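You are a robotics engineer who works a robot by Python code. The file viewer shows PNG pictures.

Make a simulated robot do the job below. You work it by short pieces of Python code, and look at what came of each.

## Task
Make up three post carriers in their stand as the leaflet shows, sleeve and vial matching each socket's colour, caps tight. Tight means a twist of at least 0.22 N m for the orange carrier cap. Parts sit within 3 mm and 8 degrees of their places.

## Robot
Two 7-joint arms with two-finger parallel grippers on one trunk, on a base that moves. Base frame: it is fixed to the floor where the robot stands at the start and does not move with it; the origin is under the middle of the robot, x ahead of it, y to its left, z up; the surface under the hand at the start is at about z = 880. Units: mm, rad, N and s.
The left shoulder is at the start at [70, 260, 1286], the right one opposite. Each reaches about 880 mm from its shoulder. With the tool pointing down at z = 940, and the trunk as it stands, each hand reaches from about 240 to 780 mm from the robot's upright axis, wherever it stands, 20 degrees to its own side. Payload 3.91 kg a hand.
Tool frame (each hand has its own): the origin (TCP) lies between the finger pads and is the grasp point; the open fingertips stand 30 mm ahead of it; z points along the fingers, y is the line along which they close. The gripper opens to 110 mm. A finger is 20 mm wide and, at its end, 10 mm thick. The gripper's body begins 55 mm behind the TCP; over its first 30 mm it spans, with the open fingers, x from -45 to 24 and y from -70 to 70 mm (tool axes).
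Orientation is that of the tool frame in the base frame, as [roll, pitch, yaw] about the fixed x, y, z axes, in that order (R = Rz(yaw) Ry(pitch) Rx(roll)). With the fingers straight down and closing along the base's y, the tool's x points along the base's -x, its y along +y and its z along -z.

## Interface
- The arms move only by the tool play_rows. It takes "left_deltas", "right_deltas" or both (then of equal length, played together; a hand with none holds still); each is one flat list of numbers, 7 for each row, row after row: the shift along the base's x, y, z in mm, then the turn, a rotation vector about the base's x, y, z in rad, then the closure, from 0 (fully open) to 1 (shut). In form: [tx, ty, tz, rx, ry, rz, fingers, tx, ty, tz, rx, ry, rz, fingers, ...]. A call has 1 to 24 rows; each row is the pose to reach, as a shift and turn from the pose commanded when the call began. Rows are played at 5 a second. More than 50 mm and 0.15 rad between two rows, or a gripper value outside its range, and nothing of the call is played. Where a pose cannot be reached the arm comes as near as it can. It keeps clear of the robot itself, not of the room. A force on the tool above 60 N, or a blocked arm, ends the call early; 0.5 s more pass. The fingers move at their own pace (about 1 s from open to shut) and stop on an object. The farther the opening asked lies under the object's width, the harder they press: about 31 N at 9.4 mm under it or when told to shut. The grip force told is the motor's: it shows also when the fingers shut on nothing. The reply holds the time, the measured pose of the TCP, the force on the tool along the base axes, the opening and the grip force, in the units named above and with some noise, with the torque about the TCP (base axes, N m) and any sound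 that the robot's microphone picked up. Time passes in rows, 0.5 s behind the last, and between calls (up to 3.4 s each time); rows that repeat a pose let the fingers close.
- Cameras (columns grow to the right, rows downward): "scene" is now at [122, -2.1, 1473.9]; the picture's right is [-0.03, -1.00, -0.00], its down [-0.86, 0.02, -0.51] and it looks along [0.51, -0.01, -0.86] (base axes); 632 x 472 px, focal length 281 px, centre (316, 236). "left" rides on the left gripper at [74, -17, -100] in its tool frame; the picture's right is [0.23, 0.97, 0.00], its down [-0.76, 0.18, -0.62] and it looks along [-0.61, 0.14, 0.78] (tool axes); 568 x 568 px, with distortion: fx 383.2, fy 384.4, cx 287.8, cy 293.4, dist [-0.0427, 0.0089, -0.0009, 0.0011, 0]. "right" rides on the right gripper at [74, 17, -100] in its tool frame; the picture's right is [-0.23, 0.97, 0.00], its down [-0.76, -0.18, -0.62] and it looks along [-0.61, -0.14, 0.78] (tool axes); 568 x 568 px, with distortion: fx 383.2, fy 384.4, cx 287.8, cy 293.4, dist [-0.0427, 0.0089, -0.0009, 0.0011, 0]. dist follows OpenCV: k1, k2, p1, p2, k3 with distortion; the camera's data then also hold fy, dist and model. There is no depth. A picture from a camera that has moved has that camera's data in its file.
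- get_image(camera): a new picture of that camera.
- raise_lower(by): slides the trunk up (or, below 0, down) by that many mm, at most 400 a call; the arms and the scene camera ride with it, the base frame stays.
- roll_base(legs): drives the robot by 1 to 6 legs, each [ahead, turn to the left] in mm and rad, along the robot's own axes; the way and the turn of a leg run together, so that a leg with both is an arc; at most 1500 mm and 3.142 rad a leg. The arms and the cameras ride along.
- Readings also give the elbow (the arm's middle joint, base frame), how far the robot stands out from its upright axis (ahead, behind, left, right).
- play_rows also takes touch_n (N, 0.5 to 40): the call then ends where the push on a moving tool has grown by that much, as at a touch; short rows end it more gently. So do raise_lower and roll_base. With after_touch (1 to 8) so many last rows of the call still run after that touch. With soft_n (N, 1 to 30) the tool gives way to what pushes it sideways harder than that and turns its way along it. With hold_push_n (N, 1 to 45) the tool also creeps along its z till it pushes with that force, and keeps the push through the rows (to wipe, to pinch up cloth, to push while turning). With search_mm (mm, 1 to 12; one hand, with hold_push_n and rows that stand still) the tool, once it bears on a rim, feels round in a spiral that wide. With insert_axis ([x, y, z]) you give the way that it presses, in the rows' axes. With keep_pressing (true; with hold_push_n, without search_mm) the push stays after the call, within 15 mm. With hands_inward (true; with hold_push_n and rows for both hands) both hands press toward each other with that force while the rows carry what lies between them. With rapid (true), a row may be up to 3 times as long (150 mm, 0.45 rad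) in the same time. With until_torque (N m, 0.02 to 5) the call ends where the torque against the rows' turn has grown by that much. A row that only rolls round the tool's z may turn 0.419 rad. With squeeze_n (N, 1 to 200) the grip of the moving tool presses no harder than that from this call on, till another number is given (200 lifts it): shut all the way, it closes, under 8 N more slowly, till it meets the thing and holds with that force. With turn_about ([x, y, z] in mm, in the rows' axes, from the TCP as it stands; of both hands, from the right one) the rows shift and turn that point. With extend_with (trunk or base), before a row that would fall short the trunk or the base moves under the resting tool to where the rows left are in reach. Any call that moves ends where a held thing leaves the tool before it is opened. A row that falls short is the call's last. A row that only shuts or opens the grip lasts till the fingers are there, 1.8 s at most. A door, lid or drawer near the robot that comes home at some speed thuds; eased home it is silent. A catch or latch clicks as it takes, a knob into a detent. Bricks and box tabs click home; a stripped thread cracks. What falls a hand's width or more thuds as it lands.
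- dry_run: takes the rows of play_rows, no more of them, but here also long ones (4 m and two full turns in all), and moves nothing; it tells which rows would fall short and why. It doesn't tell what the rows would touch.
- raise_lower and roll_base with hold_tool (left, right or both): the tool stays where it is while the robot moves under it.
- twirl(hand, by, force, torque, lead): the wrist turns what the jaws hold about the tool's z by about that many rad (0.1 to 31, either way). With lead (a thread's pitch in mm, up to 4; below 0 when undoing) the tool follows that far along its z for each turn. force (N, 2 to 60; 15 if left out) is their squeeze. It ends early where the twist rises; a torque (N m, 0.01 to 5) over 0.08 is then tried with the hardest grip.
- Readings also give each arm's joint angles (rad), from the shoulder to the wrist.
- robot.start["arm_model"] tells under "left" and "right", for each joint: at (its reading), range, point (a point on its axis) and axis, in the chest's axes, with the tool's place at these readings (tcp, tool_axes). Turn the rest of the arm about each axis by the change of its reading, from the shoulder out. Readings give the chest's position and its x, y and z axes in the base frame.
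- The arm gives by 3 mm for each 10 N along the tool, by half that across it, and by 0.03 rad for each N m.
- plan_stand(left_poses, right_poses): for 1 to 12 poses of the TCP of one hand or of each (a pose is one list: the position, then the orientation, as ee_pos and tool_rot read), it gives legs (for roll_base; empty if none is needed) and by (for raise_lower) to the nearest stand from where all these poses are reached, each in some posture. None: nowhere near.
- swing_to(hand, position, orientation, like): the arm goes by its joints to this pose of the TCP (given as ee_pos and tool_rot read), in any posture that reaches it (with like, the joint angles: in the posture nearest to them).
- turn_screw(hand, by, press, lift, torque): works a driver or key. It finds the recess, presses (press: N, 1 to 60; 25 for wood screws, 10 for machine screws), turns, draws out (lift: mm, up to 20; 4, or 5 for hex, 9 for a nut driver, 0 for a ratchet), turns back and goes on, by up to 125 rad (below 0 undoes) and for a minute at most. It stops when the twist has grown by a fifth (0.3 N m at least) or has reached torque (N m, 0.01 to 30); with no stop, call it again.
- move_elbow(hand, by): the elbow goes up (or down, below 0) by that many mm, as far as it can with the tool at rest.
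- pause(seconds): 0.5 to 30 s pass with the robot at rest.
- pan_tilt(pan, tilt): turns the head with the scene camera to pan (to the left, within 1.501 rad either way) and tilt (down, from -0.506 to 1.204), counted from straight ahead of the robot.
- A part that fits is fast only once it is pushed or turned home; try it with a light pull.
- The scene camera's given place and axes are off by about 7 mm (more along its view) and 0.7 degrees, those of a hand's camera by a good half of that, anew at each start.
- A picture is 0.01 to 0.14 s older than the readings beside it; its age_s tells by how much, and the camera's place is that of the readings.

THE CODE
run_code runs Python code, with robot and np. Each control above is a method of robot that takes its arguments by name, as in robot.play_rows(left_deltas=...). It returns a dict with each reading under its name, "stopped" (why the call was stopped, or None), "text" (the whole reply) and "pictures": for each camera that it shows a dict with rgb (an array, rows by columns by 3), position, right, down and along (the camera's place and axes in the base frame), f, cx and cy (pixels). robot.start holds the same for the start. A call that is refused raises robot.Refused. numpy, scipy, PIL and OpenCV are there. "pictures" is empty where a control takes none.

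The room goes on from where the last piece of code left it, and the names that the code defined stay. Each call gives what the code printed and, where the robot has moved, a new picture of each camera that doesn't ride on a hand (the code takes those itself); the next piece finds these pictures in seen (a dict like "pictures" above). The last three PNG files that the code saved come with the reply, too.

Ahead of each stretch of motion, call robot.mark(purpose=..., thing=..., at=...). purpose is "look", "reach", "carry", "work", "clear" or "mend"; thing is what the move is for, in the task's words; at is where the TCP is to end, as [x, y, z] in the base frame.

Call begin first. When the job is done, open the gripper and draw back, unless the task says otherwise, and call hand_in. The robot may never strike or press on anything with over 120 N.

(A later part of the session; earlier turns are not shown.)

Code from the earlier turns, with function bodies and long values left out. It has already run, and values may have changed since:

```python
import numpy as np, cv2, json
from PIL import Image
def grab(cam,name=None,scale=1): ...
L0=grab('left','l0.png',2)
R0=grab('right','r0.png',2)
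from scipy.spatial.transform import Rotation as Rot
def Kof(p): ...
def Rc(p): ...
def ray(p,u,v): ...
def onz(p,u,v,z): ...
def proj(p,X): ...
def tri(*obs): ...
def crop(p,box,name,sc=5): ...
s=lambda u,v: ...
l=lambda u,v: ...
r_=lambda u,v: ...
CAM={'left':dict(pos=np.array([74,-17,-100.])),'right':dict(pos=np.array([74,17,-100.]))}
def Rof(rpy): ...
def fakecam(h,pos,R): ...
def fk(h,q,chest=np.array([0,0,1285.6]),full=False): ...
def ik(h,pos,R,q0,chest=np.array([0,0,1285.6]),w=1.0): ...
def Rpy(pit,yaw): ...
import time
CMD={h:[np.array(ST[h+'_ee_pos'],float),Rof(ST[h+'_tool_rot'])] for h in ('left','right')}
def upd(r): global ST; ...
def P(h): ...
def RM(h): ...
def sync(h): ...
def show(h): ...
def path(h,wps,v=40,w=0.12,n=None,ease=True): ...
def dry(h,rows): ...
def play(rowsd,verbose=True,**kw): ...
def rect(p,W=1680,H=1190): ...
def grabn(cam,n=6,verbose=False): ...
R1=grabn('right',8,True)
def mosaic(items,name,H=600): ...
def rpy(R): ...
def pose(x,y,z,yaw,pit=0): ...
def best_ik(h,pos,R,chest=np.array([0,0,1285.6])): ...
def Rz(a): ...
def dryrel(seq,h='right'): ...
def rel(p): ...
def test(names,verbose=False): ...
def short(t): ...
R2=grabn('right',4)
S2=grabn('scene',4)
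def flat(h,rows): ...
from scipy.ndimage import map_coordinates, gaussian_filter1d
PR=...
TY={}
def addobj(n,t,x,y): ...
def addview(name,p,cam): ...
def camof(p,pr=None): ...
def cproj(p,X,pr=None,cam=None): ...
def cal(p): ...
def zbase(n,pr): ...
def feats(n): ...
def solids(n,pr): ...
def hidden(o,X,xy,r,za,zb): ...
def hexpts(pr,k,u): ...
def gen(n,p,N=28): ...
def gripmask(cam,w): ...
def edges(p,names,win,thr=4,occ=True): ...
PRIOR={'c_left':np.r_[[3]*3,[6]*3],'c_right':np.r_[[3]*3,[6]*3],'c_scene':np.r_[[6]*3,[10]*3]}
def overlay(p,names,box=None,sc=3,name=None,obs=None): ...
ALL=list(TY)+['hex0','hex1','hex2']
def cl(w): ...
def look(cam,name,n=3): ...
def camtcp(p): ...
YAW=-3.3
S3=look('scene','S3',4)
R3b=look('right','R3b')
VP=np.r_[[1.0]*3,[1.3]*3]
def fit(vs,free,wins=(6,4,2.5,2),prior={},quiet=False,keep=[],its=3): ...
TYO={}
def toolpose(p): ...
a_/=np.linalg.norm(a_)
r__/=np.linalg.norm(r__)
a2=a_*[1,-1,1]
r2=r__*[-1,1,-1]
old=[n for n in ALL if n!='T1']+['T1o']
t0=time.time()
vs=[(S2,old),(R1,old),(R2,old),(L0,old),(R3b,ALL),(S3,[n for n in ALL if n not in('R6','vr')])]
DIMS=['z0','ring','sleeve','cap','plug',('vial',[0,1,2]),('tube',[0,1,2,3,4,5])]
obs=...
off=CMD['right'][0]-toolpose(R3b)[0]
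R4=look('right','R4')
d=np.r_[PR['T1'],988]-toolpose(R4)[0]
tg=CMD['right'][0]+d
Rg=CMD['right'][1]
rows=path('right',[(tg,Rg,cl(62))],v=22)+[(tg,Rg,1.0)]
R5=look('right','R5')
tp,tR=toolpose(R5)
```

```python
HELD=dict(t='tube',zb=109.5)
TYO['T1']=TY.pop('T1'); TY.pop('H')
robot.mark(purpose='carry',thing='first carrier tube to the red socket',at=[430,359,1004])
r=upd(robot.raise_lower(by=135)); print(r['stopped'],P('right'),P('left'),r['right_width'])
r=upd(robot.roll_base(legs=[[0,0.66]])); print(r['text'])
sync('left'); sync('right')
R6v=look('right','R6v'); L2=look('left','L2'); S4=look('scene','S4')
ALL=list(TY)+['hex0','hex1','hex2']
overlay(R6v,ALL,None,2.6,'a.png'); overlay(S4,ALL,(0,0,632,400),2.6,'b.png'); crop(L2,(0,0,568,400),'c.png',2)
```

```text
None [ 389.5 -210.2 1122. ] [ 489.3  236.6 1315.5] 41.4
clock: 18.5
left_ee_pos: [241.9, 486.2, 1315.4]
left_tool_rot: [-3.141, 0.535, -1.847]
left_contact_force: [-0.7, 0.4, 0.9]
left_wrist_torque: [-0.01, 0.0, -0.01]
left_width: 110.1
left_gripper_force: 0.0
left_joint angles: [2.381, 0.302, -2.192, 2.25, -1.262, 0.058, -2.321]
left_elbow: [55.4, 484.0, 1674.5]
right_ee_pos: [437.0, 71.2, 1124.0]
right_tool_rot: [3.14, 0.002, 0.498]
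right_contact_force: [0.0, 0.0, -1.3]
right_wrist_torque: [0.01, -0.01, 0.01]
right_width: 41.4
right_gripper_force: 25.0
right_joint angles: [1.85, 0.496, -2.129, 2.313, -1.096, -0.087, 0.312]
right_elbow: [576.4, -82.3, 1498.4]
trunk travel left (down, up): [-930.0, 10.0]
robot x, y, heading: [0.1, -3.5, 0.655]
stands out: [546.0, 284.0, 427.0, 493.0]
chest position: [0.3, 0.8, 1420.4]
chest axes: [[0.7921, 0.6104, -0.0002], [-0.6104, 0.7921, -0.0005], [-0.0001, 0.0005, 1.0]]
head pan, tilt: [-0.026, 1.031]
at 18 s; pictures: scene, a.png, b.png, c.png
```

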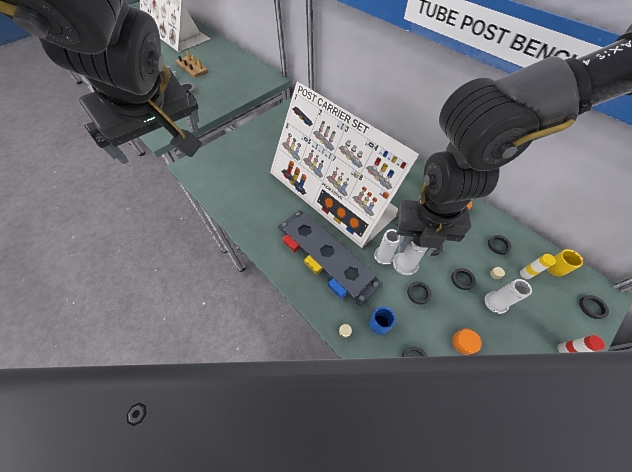

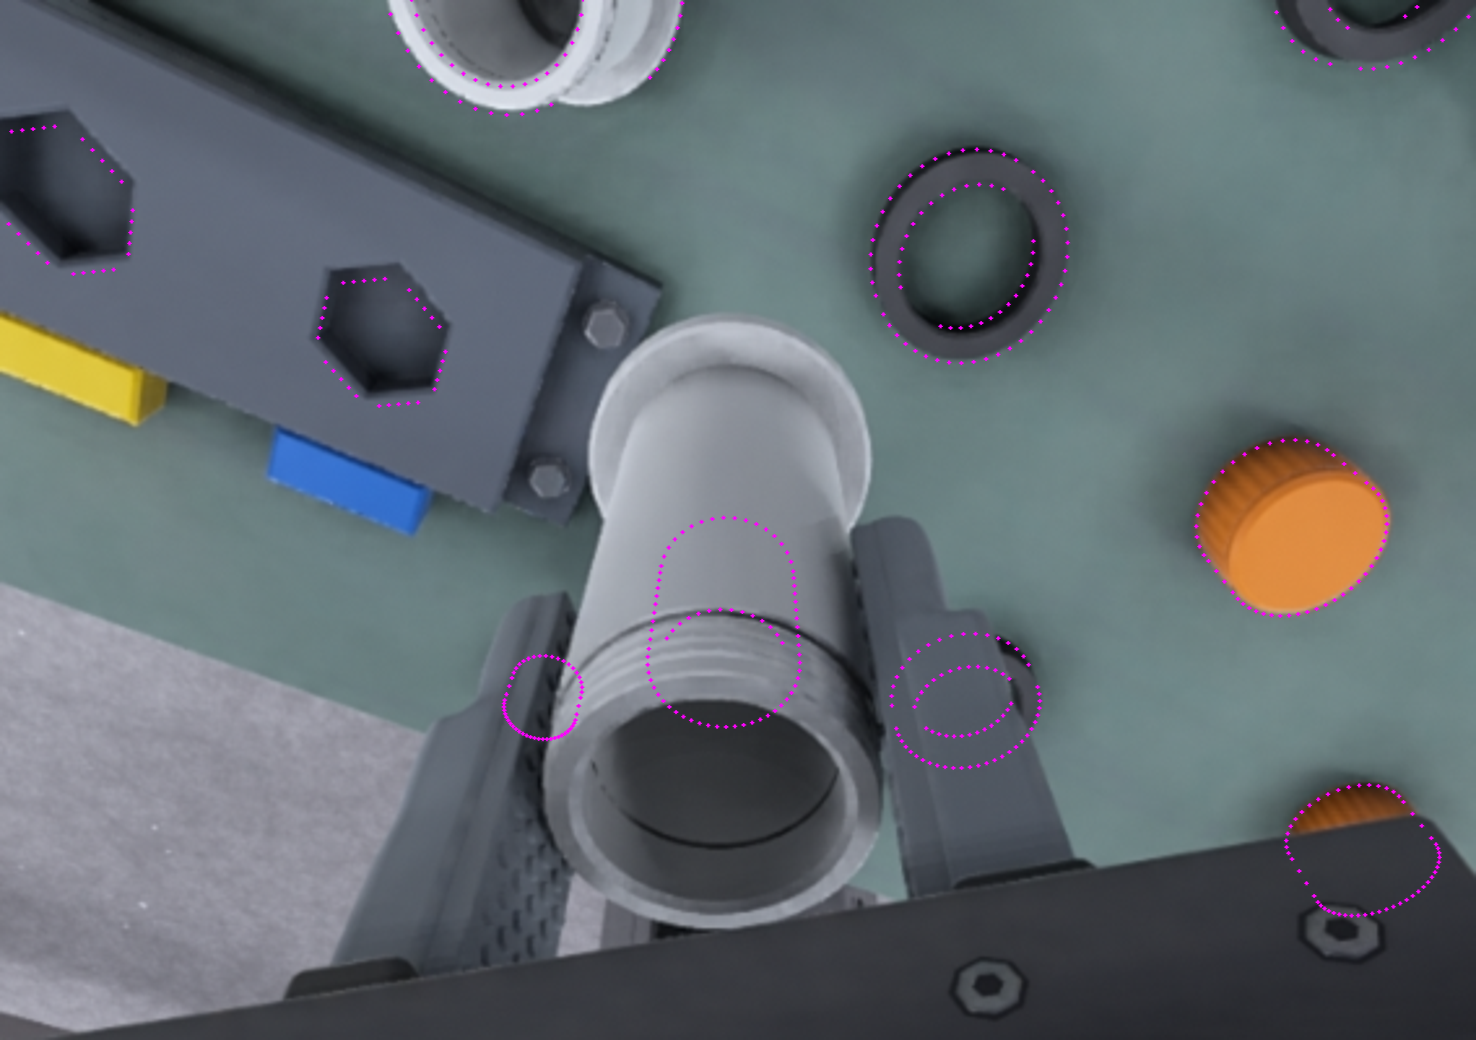

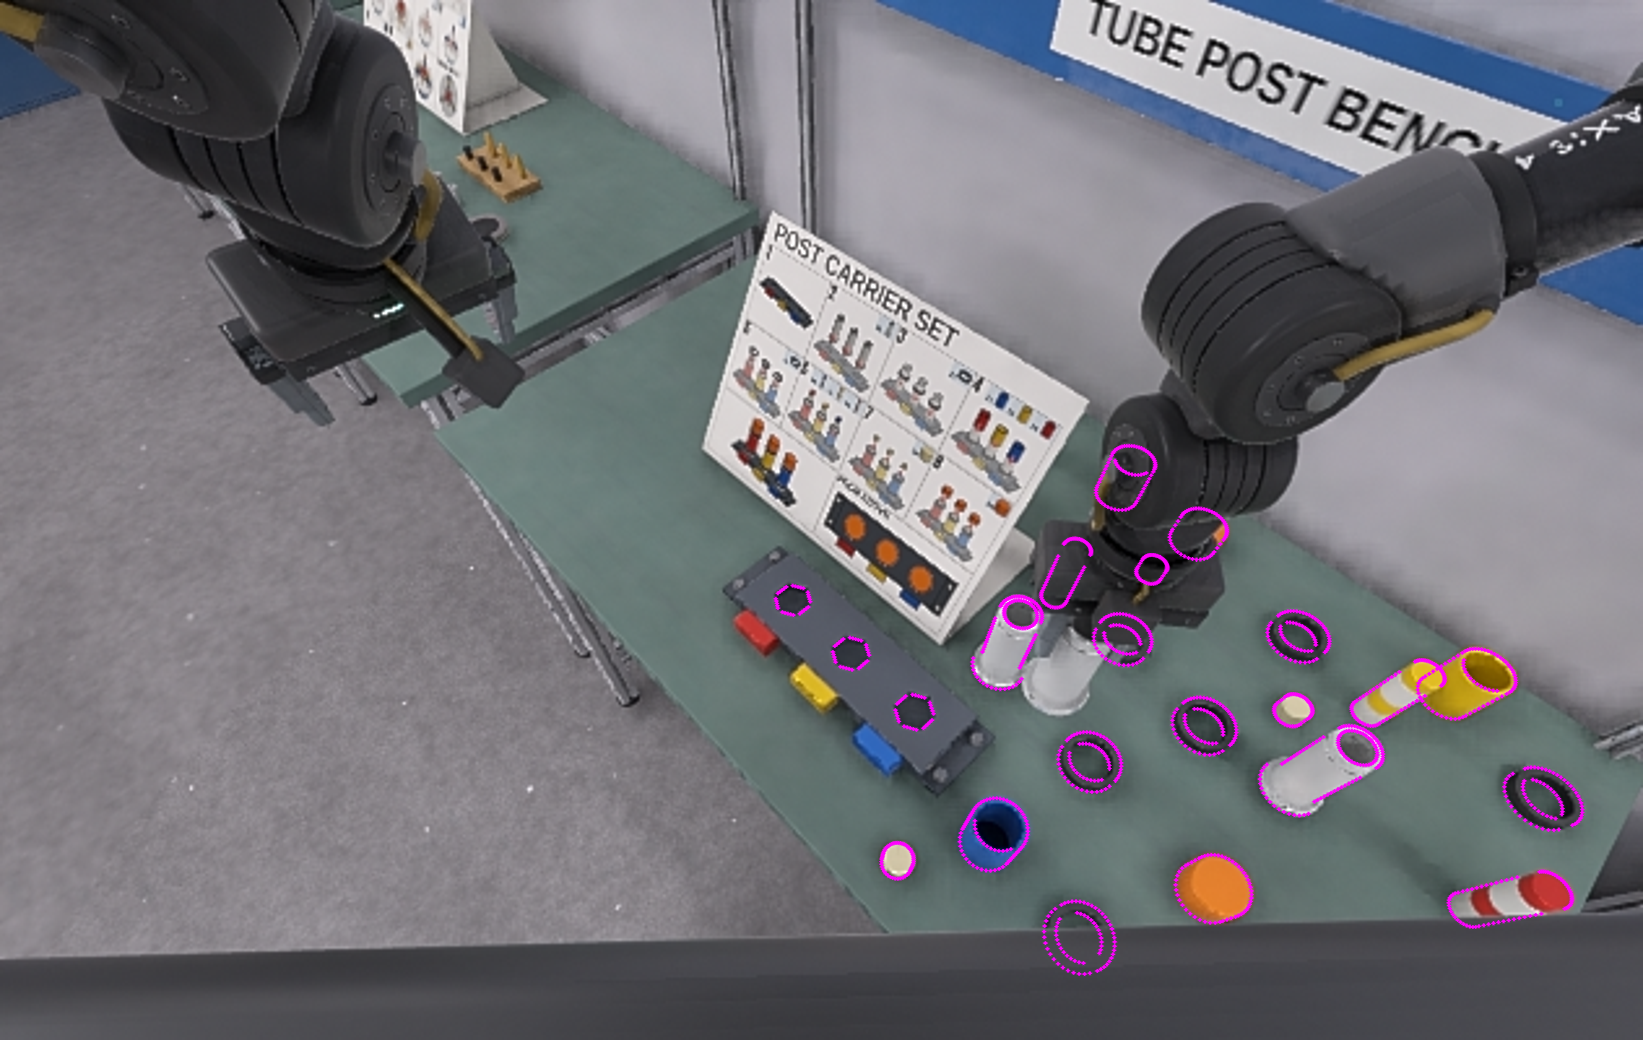

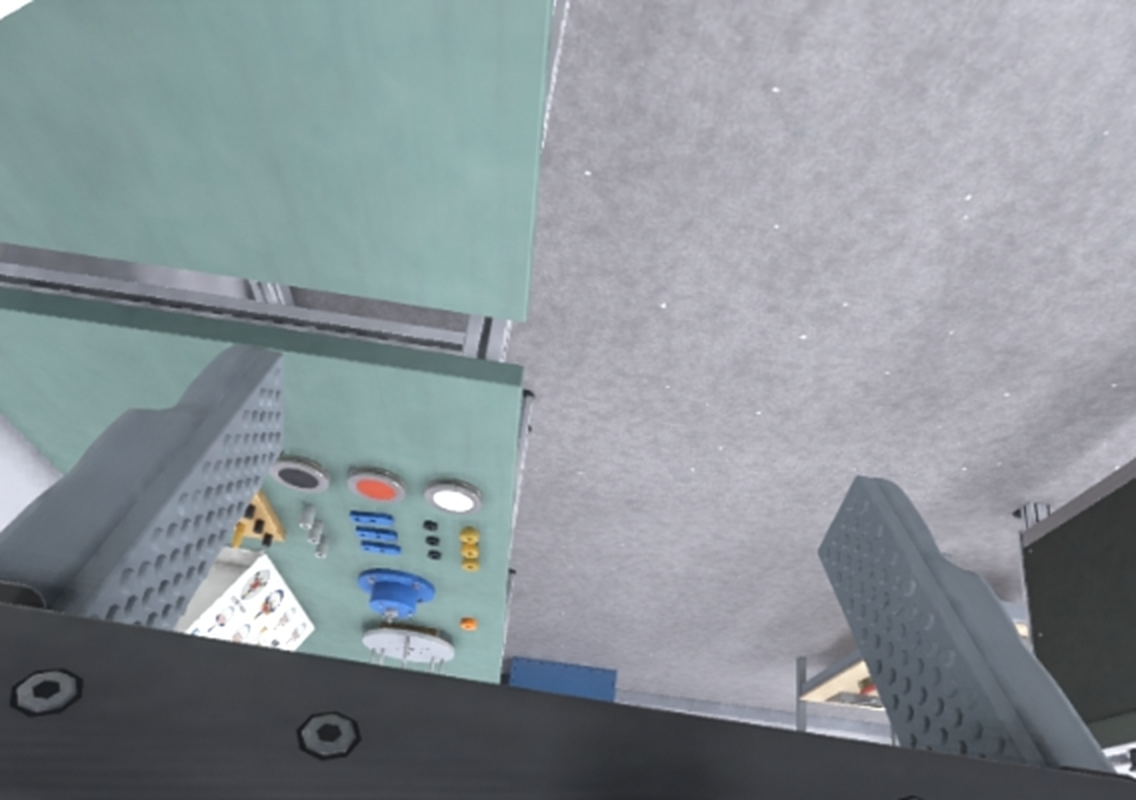

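```python
def heldmask(p,t,zb,dxy=(0,0),grow=2.5):
    q=fakecam('right',np.zeros(3),np.eye(3)); q['cam']='right'; TY['_']=t; so=solids('_',PR); TY.pop('_')
    ph=np.linspace(0,2*np.pi,40)
    for r,za,zb_ in so:
        B=np.vstack([np.c_[dxy[0]+(r+grow)*np.cos(ph),dxy[1]+(r+grow)*np.sin(ph),np.full(40,zb-z)] for z in (za-1,zb_+1)])
        cv2.fillConvexPoly(p['mask'],cv2.convexHull(cproj(q,B).round().astype(np.int32)),1)
heldmask(R6v,'tube',109.5)
fit([(R6v,['R2','c1','T3','R3'])],['v_R6v'],wins=(6,3),quiet=True)
fit([(R6v,['hex0','hex1']),(L0,['hex0','hex1','hex2']),(S2,['hex0','hex1','hex2'])],['stand'],wins=(10,6,3))
S4n=['T2','T3','R2','R3','R5','R6','slb','sly','vy','vr','p1','p3','c1','hex0','hex1','hex2']
TY['T1']='tube'; TY['T1o']='tube'
R4['objs']=R3b['objs']; R5['objs']=R3b['objs']
vs=[(S2,old),(R1,old),(R2,old),(L0,old),(R3b,R3b['objs']),(R4,R3b['objs']),(R5,['c1','c2','R1','slb']),(R6v,ALL),(S4,S4n)]
VF=['v_R1','v_R2','v_R3b','v_R4','v_R5','v_R6v','v_S4','v_S2','v_L0']
KEEP=fit(vs,list(TY)+DIMS+['stand','c_left','c_right','c_scene']+VF,wins=(3,2),prior={'z0':1.5},quiet=['ring','tube','c_right','c_left','z0','stand','T2','T3']+VF)
TYO['T1']=TY.pop('T1'); TYO['T1o']=TY.pop('T1o')
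def sock(k):
    x,y,z,a,sp,R_=PR['stand']; return np.array([x+(k-1)*sp*np.cos(a),y+(k-1)*sp*np.sin(a),z])
print([sock(k) for k in range(3)],PR['stand'][3]*57.3)
overlay(R6v,ALL,None,2.6,'a.png')
LP=np.array([228,482,1010.]); LR=Rpy(-(np.pi/2+0.08),-0.82)@Rz(np.pi)
rowsL=path('left',[(LP,LR,0)],v=35,w=0.125)
print(len(rowsL),dry('left',rowsL)); print([np.round(p).tolist() for p,_,_ in rowsL[::3]],[np.round(R[:,2],2).tolist() for _,R,_ in rowsL[::3]])
print(cproj({**fakecam('left',LP,LR),'cam':'left'},[sock(k)+[0,0,z] for k in range(3) for z in (0,40,170)]).round().tolist())
```

```text
stand [414.86 268.68 899.2    1.39  95.33  21.68] +- [0.11 0.18 0.27 0.   0.17 0.08]
n 231 median 0.17 inl 1.0
T2 [ 551.58 -168.52] +- [0.76 0.74]
T3 [500.87 131.32] +- [0.95 0.97]
z0 [878.02] +- [1.22]
ring [29.64 22.12 12.65] +- [0.1  0.1  0.23]
tube [ 21.12  15.75 122.81  20.39  27.92  13.7   17.5 ] +- [0.07 0.06 0.39 0.09 0.15 0.47]
stand [415.77 269.13 899.13   1.39  95.32  21.69] +- [1.16 1.23 1.28 0.   0.32 0.1 ]
c_left [ 0.24  1.78 -0.15  5.01  7.65  4.31] +- [1.26 1.39 1.46 1.83 2.13 2.26]
c_right [ 5.03  0.1  -2.33  0.33 -4.74  3.85] +- [0.68 0.91 1.15 0.93 1.66 1.87]
v_R1 [ 0.42 -0.61  0.72 -0.09 -1.45  1.18] +- [0.94 0.81 0.69 1.03 0.98 0.76]
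v_R2 [-0.23 -0.16 -0.74 -0.72  3.37 -3.15] +- [0.54 0.58 0.55 0.98 0.86 0.84]
v_R3b [-0.75  0.58  0.3   0.37 -0.31  0.57] +- [0.53 0.54 0.5  0.95 0.88 0.79]
v_R4 [ 1.29 -0.28 -1.23  0.83 -0.37  0.88] +- [0.5  0.5  0.5  0.98 0.86 0.85]
v_R5 [ 0.25  0.26  0.54 -0.36 -0.72  0.29] +- [0.52 0.53 0.52 1.14 1.   0.88]
v_R6v [-0.43  0.23  0.15 -0.03 -0.74  0.41] +- [0.72 0.63 0.6  1.05 0.95 0.91]
v_S4 [ 0.06  0.08  0.13  0.09 -0.07 -0.17] +- [0.85 0.86 0.83 1.11 1.08 1.  ]
v_S2 [ 0.09  0.08 -0.15 -0.01 -0.07  0.2 ] +- [0.84 0.86 0.82 1.11 1.08 1.  ]
v_L0 [ 0.03  0.2  -0.02  0.24  0.36  0.2 ] +- [0.95 0.96 0.96 1.27 1.27 1.27]
n 5096 median 0.14 inl 0.95
[array([398.2 , 175.44, 899.13]), array([415.77, 269.13, 899.13]), array([433.35, 362.82, 899.13])] 79.3837794490279
21 every row is in reach
[[242.0, 486.0, 1307.0], [239.0, 485.0, 1260.0], [237.0, 485.0, 1214.0], [235.0, 484.0, 1167.0], [233.0, 484.0, 1120.0], [231.0, 483.0, 1074.0], [229.0, 482.0, 1027.0]] [[0.15, 0.44, -0.89], [0.2, 0.14, -0.97], [0.27, -0.16, -0.95], [0.37, -0.43, -0.82], [0.48, -0.63, -0.61], [0.58, -0.75, -0.33], [0.66, -0.75, -0.03]]
[[-437.0, 285.0], [-557.0, 332.0], [-1543.0, 715.0], [-235.0, 330.0], [-312.0, 378.0], [-859.0, 721.0], [-76.0, 369.0], [-121.0, 417.0], [-420.0, 725.0]]
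at 18 s; pictures: scene, a.png
```

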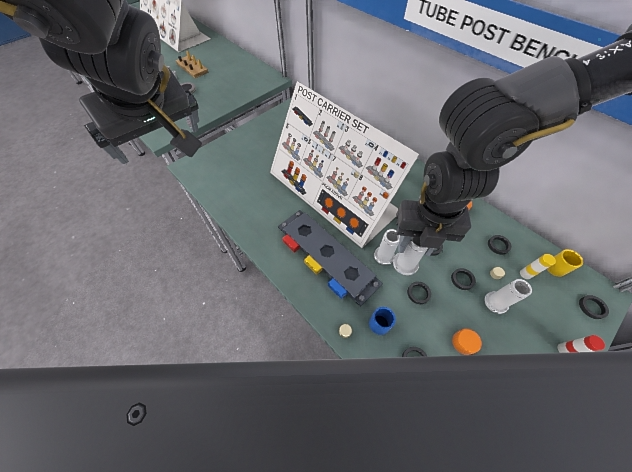

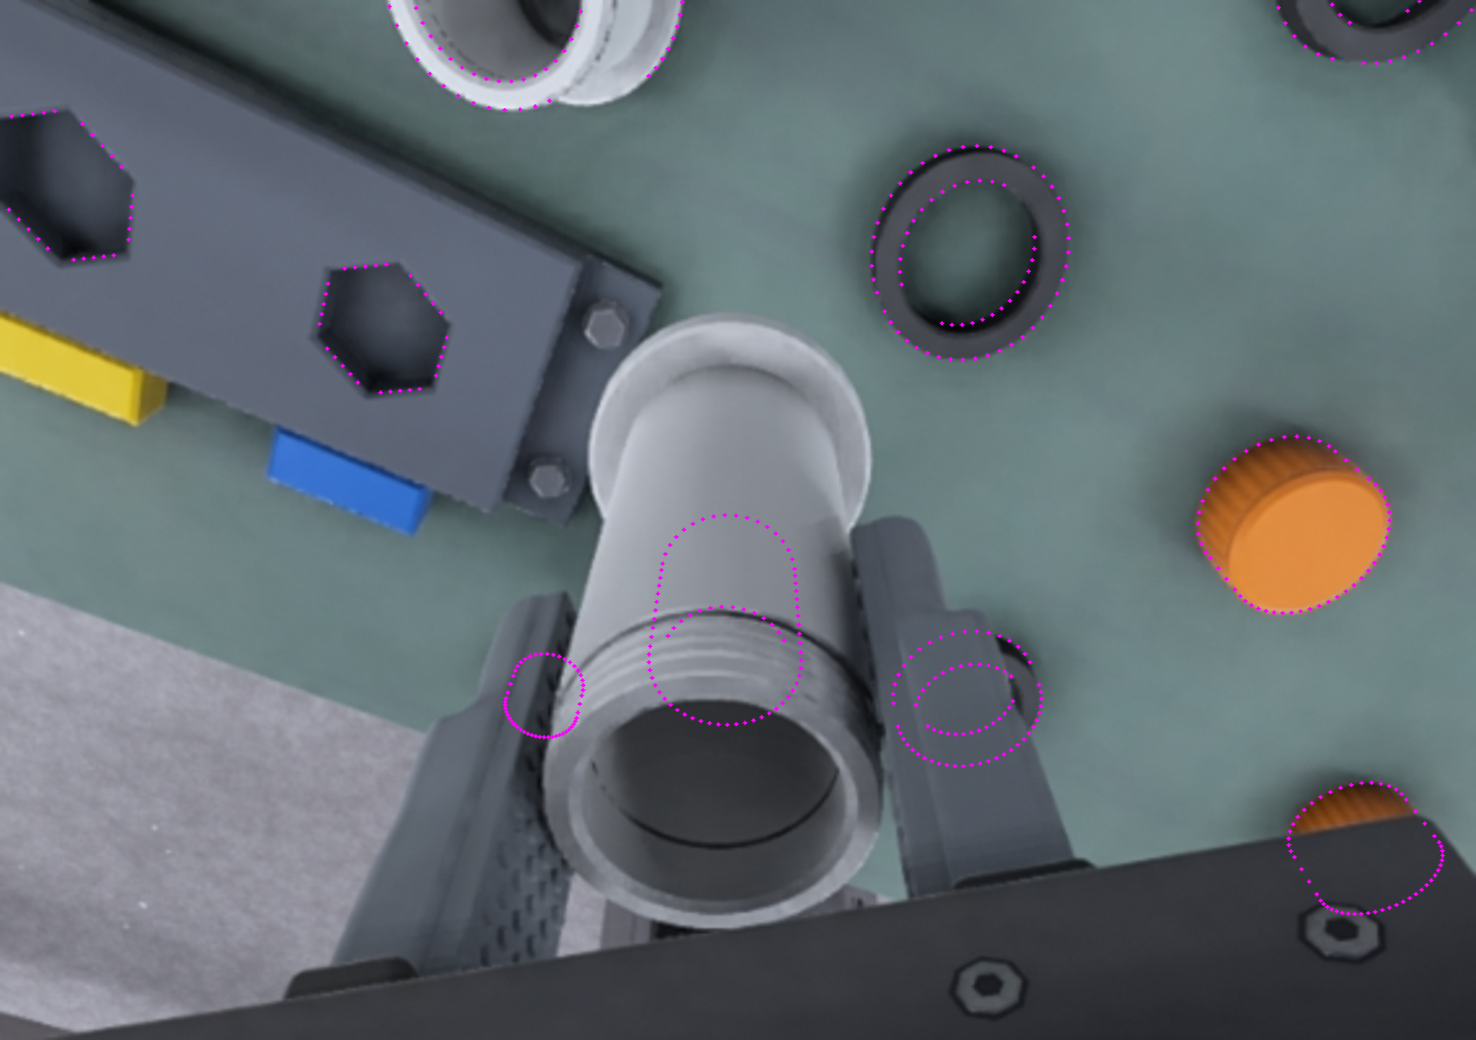

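```python
def fakecam(h,pos,R):
    src=L0 if h=='left' else R0; p={k:src[k] for k in ('f','fy','cx','cy','dist')}
    M=R@CAM[h]['R']; p.update(position=np.array(pos)+R@CAM[h]['pos'],right=M[:,0],down=M[:,1],along=M[:,2],cam=h); return p
L0['mask']=gripmask('left',110)
for LP,az,dep in (([228,482,1010.],-0.82,-0.08),([228,482,1005.],-0.80,-0.04),([225,485,1000.],-0.78,-0.04)):
    LR=Rpy(-(np.pi/2-dep),az)@Rz(np.pi); pc=fakecam('left',LP,LR)
    print(pc['position'],cproj(pc,[sock(k)+[0,0,z] for k in range(3) for z in (0,110,170)]).round().tolist())
Rg=Rpy(0,-2.64)
tgR=sock(2)+[0,0,109.5+22]
rowsR=path('right',[((430,230,1105),Rg,1),(tgR+[0,-25,20],Rg,1),(tgR,Rg,1)],v=30)
print(dry('right',rowsR))
```

```text
[ 168.24  570.97 1076.05] [[325.0, 223.0], [353.0, 132.0], [371.0, 73.0], [264.0, 230.0], [286.0, 126.0], [302.0, 55.0], [184.0, 239.0], [195.0, 117.0], [204.0, 31.0]]
[ 168.37  567.8  1075.23] [[335.0, 209.0], [364.0, 117.0], [384.0, 54.0], [272.0, 216.0], [296.0, 109.0], [313.0, 35.0], [191.0, 224.0], [203.0, 99.0], [212.0, 9.0]]
[ 163.67  569.59 1070.23] [[341.0, 206.0], [371.0, 113.0], [392.0, 50.0], [278.0, 211.0], [303.0, 104.0], [321.0, 30.0], [197.0, 217.0], [211.0, 93.0], [221.0, 3.0]]
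every row is in reach
at 18 s; pictures: scene
```

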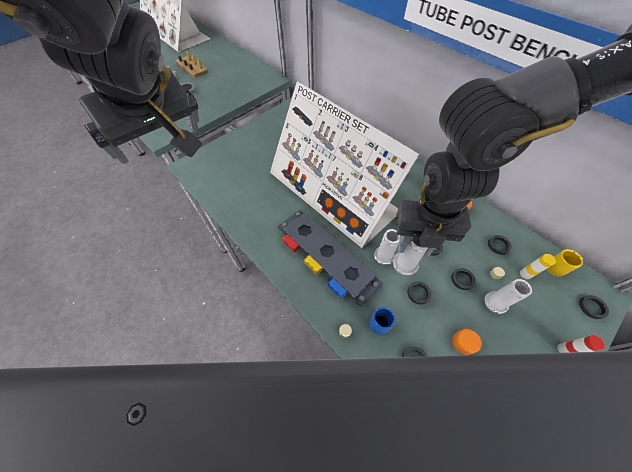

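```python
LP=np.array([226,484,1010.]); LR=Rpy(-(np.pi/2+0.08),-0.805)@Rz(np.pi)
rowsL=path('left',[(LP,LR,0)],v=35,w=0.135)
rowsR=path('right',[((430,230,1105),Rg,1),(tgR+[0,-25,20],Rg,1),(tgR,Rg,1)],n=len(rowsL))
t=robot.dry_run(left_deltas=flat('left',rowsL),right_deltas=flat('right',rowsR))['text']; print(len(rowsL),t)
assert 'short' not in t
robot.mark(purpose='carry',thing='first carrier tube to the red socket',at=[433,363,997])
r=play({'left':rowsL,'right':rowsR})
R7=look('right','R7'); heldmask(R7,'tube',109.5); L3=look('left','L3',10)
overlay(R7,ALL,None,2.6,'a.png'); overlay(L3,ALL,None,2.6,'b.png')
u=cproj(L3,sock(2)+[0,0,25])[0].astype(int)
Image.fromarray(L3['rgb'][u[1]-45:u[1]+45,u[0]-55:u[0]+55][::-1,::-1]).resize((1320,1080),Image.BICUBIC).save('c.png')
```

```text
19 every row is in reach
left pos [ 226.1  485.4 1011.3] cmd [ 226.  484. 1010.] yaw -0.782 z [0.689, -0.72, 0.08] F [0.8, 0.0, 0.5] T [0.01, 0.01, 0.01] w 110.1 gf 0.0 q [0.7, 0.83, -1.59, 1.22, 0.38, 1.16, -2.12] stopped None
right pos [ 435.1  361.9 1029.8] cmd [ 433.35  362.82 1030.63] yaw -2.644 z [0.001, -0.001, -1.0] F [0.1, 0.1, -1.2] T [0.02, 0.0, -0.03] w 41.4 gf 25.6 q [1.55, -0.22, -2.15, 1.01, -1.06, 0.27, -0.11] stopped None
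at 23 s; pictures: scene, a.png, b.png, c.png
```

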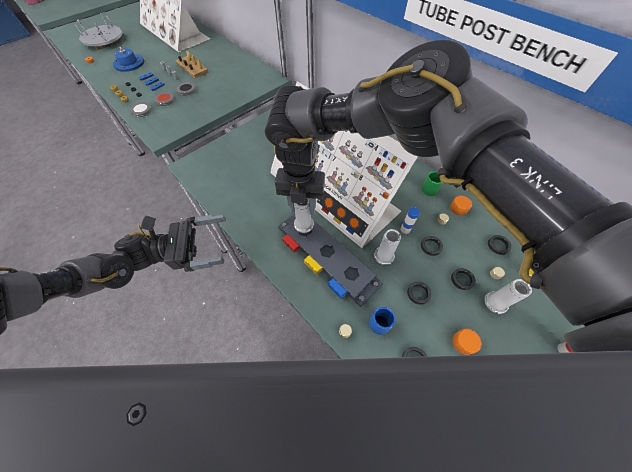

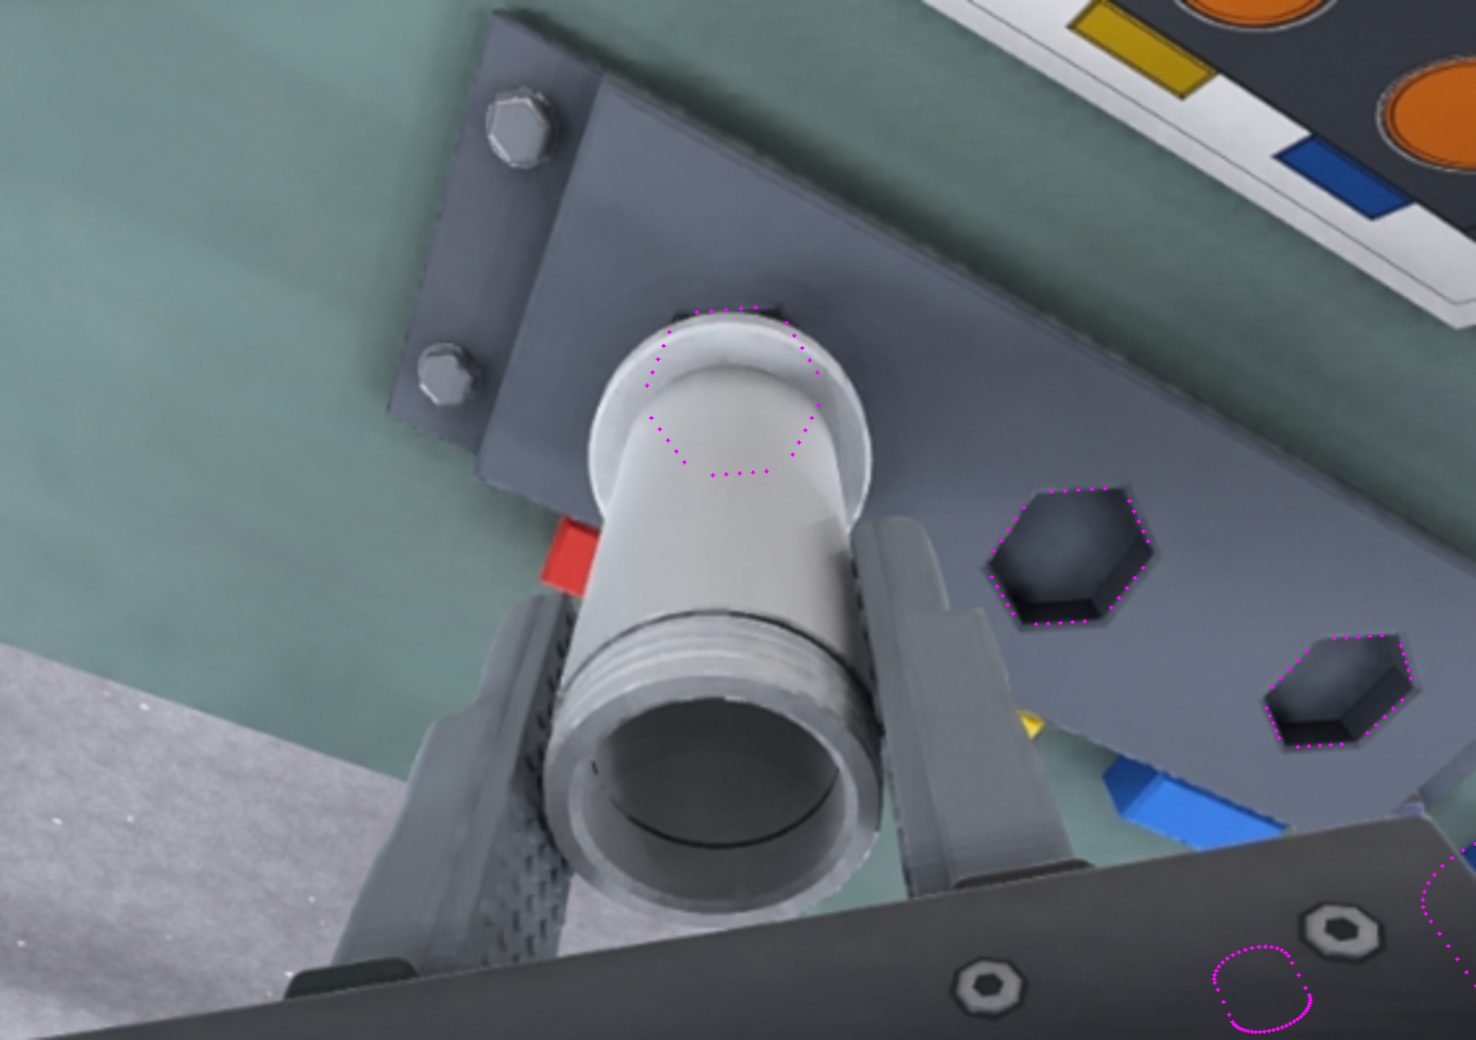

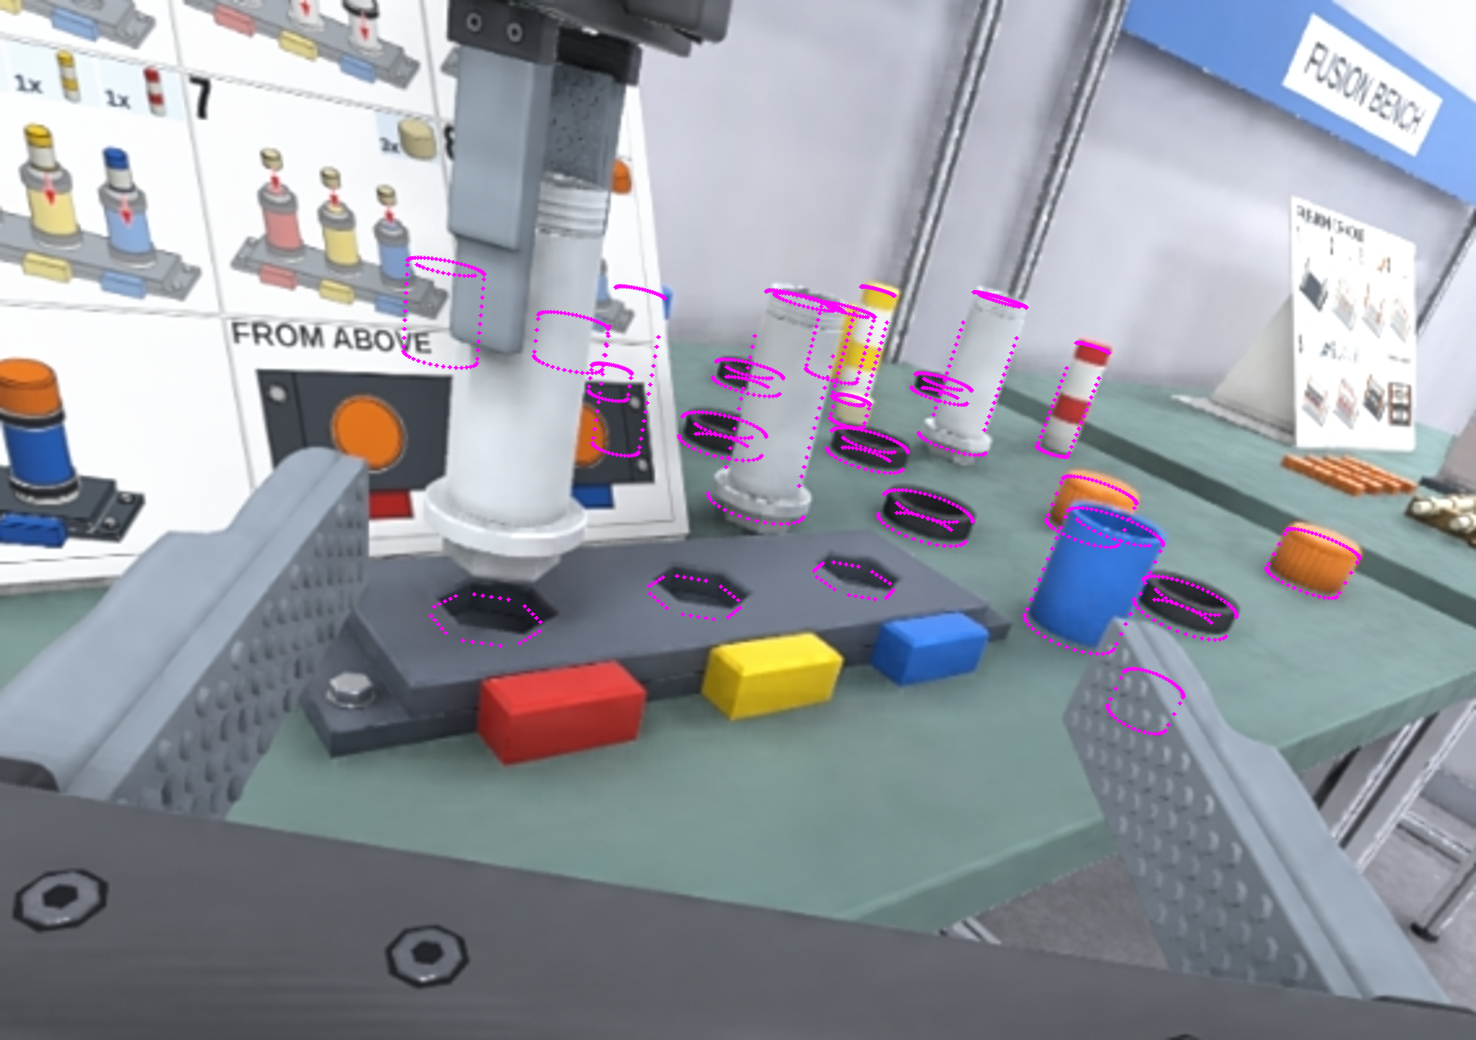

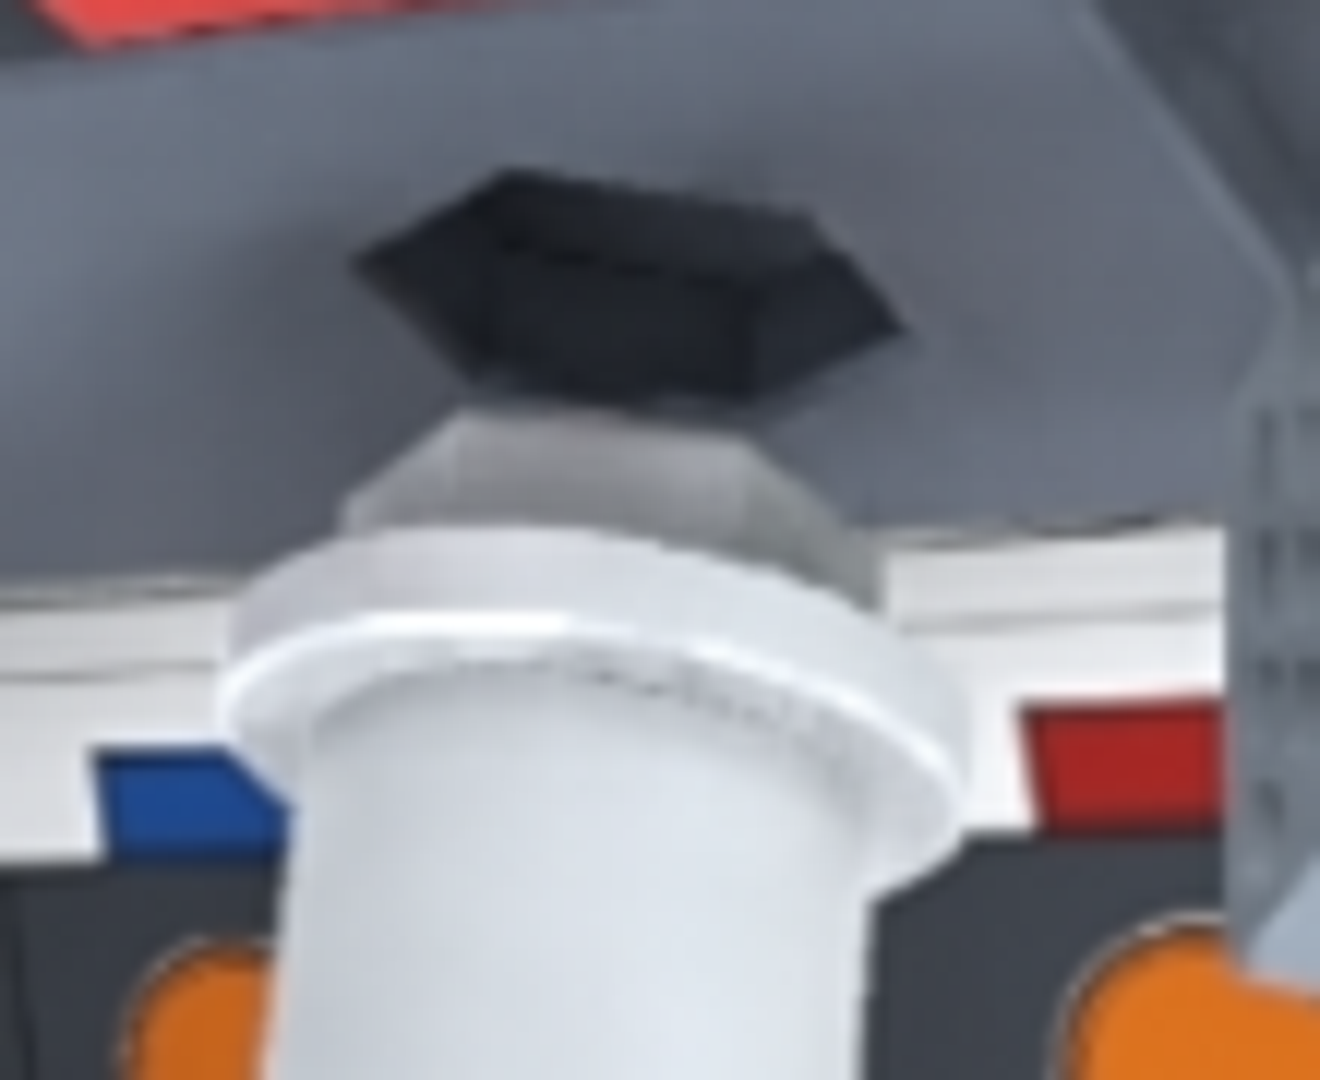

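```python
import inspect
gen0=gen
def footpts(pr,nm,u):
    an,R_=pr['foot_'+nm]; i=np.floor(u); f=(u-i)[:,None]; a=an+i*np.pi/3
    xy=pr[nm][:2]+R_*((1-f)*np.stack([np.cos(a),np.sin(a)],1)+f*np.stack([np.cos(a+np.pi/3),np.sin(a+np.pi/3)],1))
    return np.c_[xy,np.full(len(u),zbase(nm,pr))]
def footfit(p,nm,show_=None):
    """scan the hexagon's angle for the best edge strength along its lower edges"""
    o,_=camof(p); a0=np.arctan2(*(o[:2]-PR[nm][:2])[::-1]); g=cv2.GaussianBlur(p['rgb'].astype(np.float32).mean(2),(0,0),0.6); best=[]
    for an in np.radians(np.arange(0,60,0.5)):
        for R_ in (20.2,20.6,21.0):
            for dz_ in (-1.2,-.8,-.4,0,.4,.8,1.2):
                pr=dict(PR); pr['foot_'+nm]=(an,R_)
                u=np.arange(0,6,1/12)+1/24; nrm=an+(np.floor(u)+.5)*np.pi/3; u=u[np.cos(nrm-a0)>0.15]
                X=footpts(pr,nm,u)+[0,0,dz_]; uv=cproj(p,X); tg=cproj(p,footpts(pr,nm,u+.01)+[0,0,dz_])-uv; L=np.linalg.norm(tg,axis=1); tg/=L[:,None]; nn=np.stack([-tg[:,1],tg[:,0]],1); nn*=np.sign(nn[:,1:2]+1e-9)
                mc=lambda q:map_coordinates(g,[q[:,1],q[:,0]],order=1)
                best.append((((mc(uv-nn*.8)-mc(uv+nn*.8))*L).sum(),np.degrees(an),R_,dz_))
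    best.sort(reverse=True); return best
L3['mask']=gripmask('left',110)
tp,tR=toolpose(R7); addobj('H','tube',*tp[:2]); PR['H']=np.r_[tp[:2],tp[2]-109.5]; L3['objs']=list(TY)
L3n=['hex0','hex1','hex2','R2','R3','c2','slb','R1','vr','T3','T2']
fit([(R7,['hex0','hex1','hex2'])],['v_R7'],wins=(4,2))
VPs=VP.copy(); VP=VP*4
fit([(L3,L3n)],['v_L3'],wins=(7,5,3,2)); VP=VPs
TY['T1']='tube'; TY['T1o']='tube'
vs+=[(R7,['hex0','hex1','hex2']),(L3,L3n)]; VF+=['v_R7','v_L3']
KEEP=fit(vs,[n for n in TY if n!='H']+DIMS+['stand','c_left','c_right','c_scene']+VF,wins=(2.5,2),prior={'z0':1.5},quiet=['ring','tube','c_right','c_left','z0','stand','T2','T3','v_R7','v_L3'])
TYO['T1']=TY.pop('T1'); TYO['T1o']=TY.pop('T1o')
tp,tR=toolpose(R7); print(tp,tR[:,2]*1000,[sock(k) for k in range(3)])
R7['mask']=gripmask('right',41.4); R7['objs']=['H']
PR['H']=tp+tR@[0,0,109.5]; print('by tool',PR['H'])
fit([(R7,['H'])],['H'],wins=(4,2))
overlay(L3,L3n+['H'],None,2.6,'b.png')
b=footfit(L3,'H'); print(np.round(b[:8],1).tolist(), 'socket corner angle',(np.degrees(PR['stand'][3])+30)%60)
```

```text
v_R7 [-0.58  0.12 -0.58 -0.15 -0.19  0.37] +- [0.41 0.39 0.61 1.22 1.18 1.18]
n 54 median 0.22 inl 1.0
v_L3 [-2.19  5.4  -2.34  1.95 -1.77  0.15] +- [0.42 0.33 0.57 0.61 0.73 0.63]
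n 726 median 0.34 inl 0.87
T2 [ 551.37 -168.97] +- [0.62 0.59]
T3 [500.88 130.43] +- [0.59 0.59]
z0 [879.63] +- [0.83]
ring [29.56 22.09 12.77] +- [0.07 0.09 0.18]
tube [ 21.09  15.73 122.86  20.35  27.83  13.67  17.5 ] +- [0.06 0.05 0.26 0.08 0.12 0.3 ]
stand [416.02 267.8  901.31   1.39  95.02  21.52] +- [0.62 0.66 0.83 0.   0.2  0.07]
c_left [-0.7   3.58 -0.95  5.79  6.65  4.99] +- [0.87 0.81 1.19 1.18 1.12 1.29]
c_right [ 5.41  1.17 -3.27  0.6  -5.11  4.52] +- [0.57 0.76 0.86 0.85 0.96 1.02]
v_R7 [ 0.51  0.34 -0.46 -0.15  0.25  0.34] +- [0.74 0.62 0.73 1.24 1.22 1.2 ]
v_L3 [-0.51  0.75 -0.39  0.08 -0.25 -0.04] +- [0.86 0.9  0.79 1.08 1.15 1.  ]
n 5829 median 0.15 inl 0.95
[ 432.17  362.57 1029.28] [  -1.88   -2.97 -999.99] [array([398.52, 174.41, 901.31]), array([416.02, 267.8 , 901.31]), array([433.52, 361.19, 901.31])]
by tool [431.96 362.25 919.78]
H [431.99 362.01 920.67] +- [0.16 0.08 0.22]
n 65 median 0.45 inl 0.95
[[235.5, 56.5, 20.2, 1.2], [235.3, 57.0, 20.2, 1.2], [235.1, 57.5, 20.2, 1.2], [234.9, 58.0, 20.2, 1.2], [234.8, 56.0, 20.2, 1.2], [234.6, 59.5, 20.2, 1.2], [234.6, 58.5, 20.2, 1.2], [234.6, 59.0, 20.2, 1.2]] socket corner angle 49.38698644156106
at 23 s; pictures: b.png
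```

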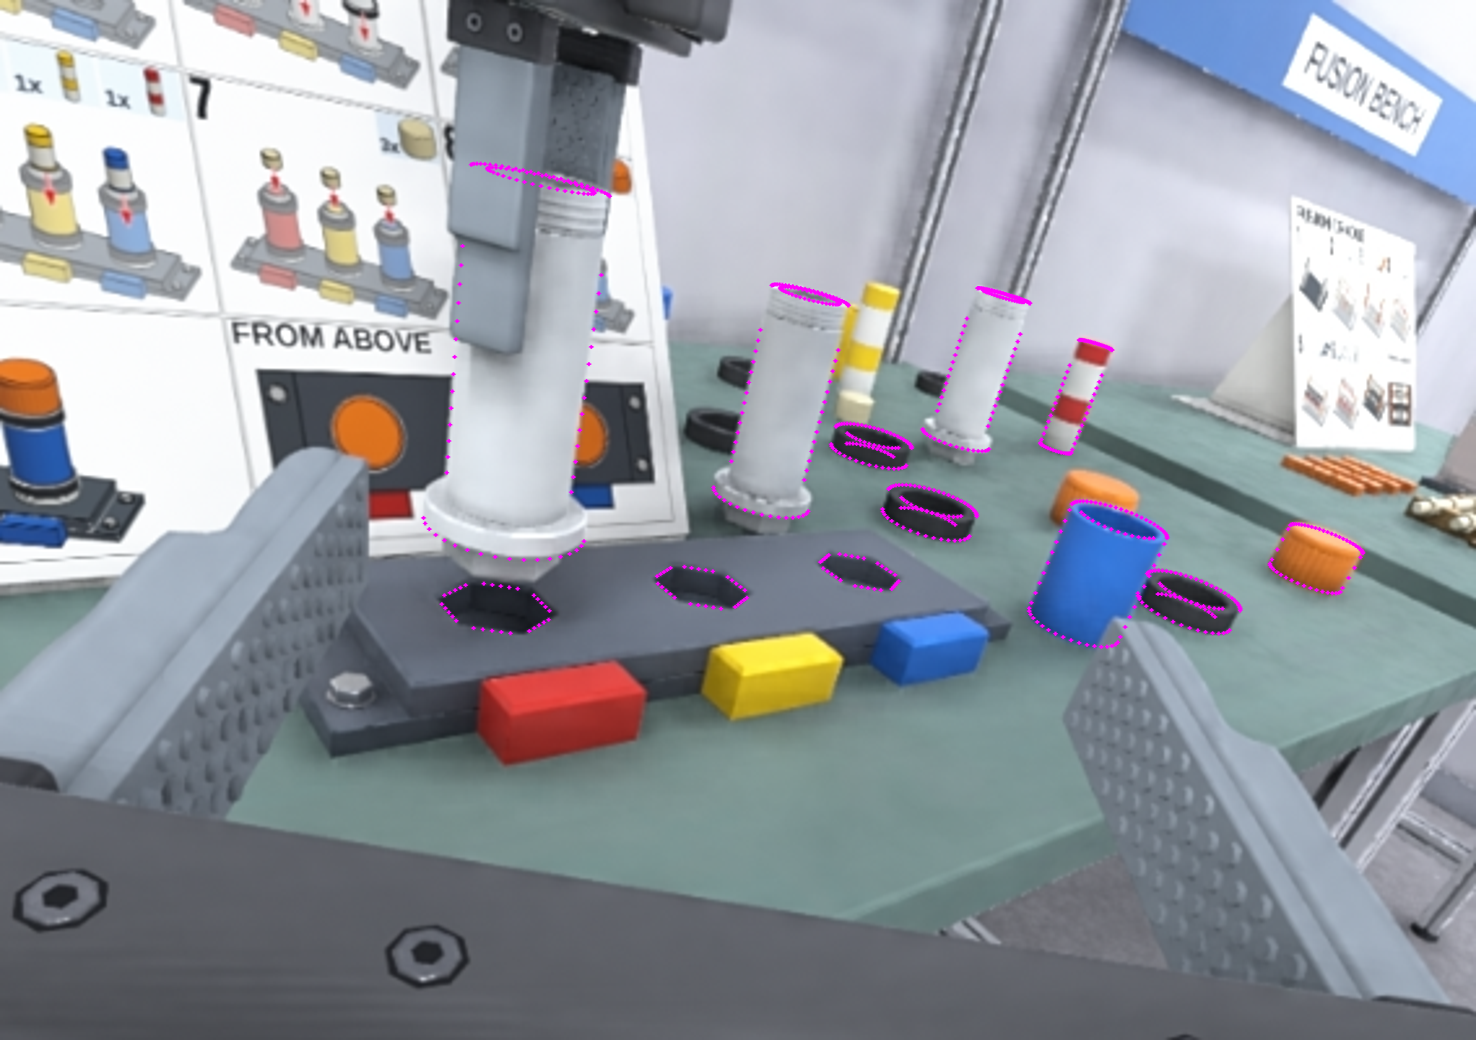

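```python
R7h=dict(R7); R7h['mask']=gripmask('right',41.4); heldmask(R7,'tube',109.5); R7['objs']=[]
L3['objs']=[n for n in TY]
PR['H']=PR['H']+[0.4,0.3,0.8]
Lh=dict(L3); Lh['mask']=L3['mask'].copy(); Lh['mask'][:140,:]=1
ob=fit([(R7,['hex0','hex1','hex2']),(R7h,['H']),(L3,L3n),(Lh,['H'])],['H','v_R7','v_L3'],wins=(3,2,2))
print('H - socket',PR['H']-sock(2))
def zoomL(p,X,name,w=45,h=35,sc=14,pts=None):
    u=cproj(p,X)[0].astype(int); box=(u[0]-w,u[1]-h,u[0]+w,u[1]+h)
    im=np.array(Image.fromarray(p['rgb']).crop(box).resize((2*w*sc,2*h*sc),Image.BICUBIC))
    if pts is not None:
        for q in cproj(p,pts): cv2.circle(im,tuple(int(v) for v in ((q+.5-box[:2])*sc-.5)),3,(255,0,255),-1,cv2.LINE_AA)
    if name: Image.fromarray(im).save(name)
    return box,im
b=footfit(L3,'H'); print(np.round(b[:8],1).tolist())
PR['foot_H']=np.array([np.radians(b[0][1]),b[0][2]])
u=np.arange(0,6,1/6)
box,_=zoomL(L3,sock(2)+[0,0,20],'a.png',pts=np.vstack([footpts(PR,'H',u)+[0,0,b[0][3]],hexpts(PR,2,u)])); zoomL(L3,sock(2)+[0,0,20],'b.png'); print(box)
```

```text
H [432.32 362.03 921.5 ] +- [0.21 0.22 0.24]
v_R7 [ 0.73  0.63 -1.08  0.09 -1.18 -0.74] +- [0.33 0.29 0.29 0.99 0.97 1.05]
v_L3 [-0.53  0.8  -0.34  0.15 -0.19 -0.11] +- [0.33 0.28 0.44 0.51 0.58 0.54]
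n 875 median 0.27 inl 0.91
H - socket [-1.2   0.84 20.19]
[[238.3, 58.0, 21.0, 0.8], [238.3, 58.5, 21.0, 0.8], [238.0, 57.5, 21.0, 0.8], [237.8, 58.0, 20.6, 0.4], [237.5, 57.0, 21.0, 0.8], [237.5, 58.5, 20.6, 0.4], [237.4, 57.5, 20.6, 0.4], [237.4, 59.0, 21.0, 0.8]]
(np.int64(147), np.int64(178), np.int64(237), np.int64(248))
at 23 s; pictures: a.png, b.png
```

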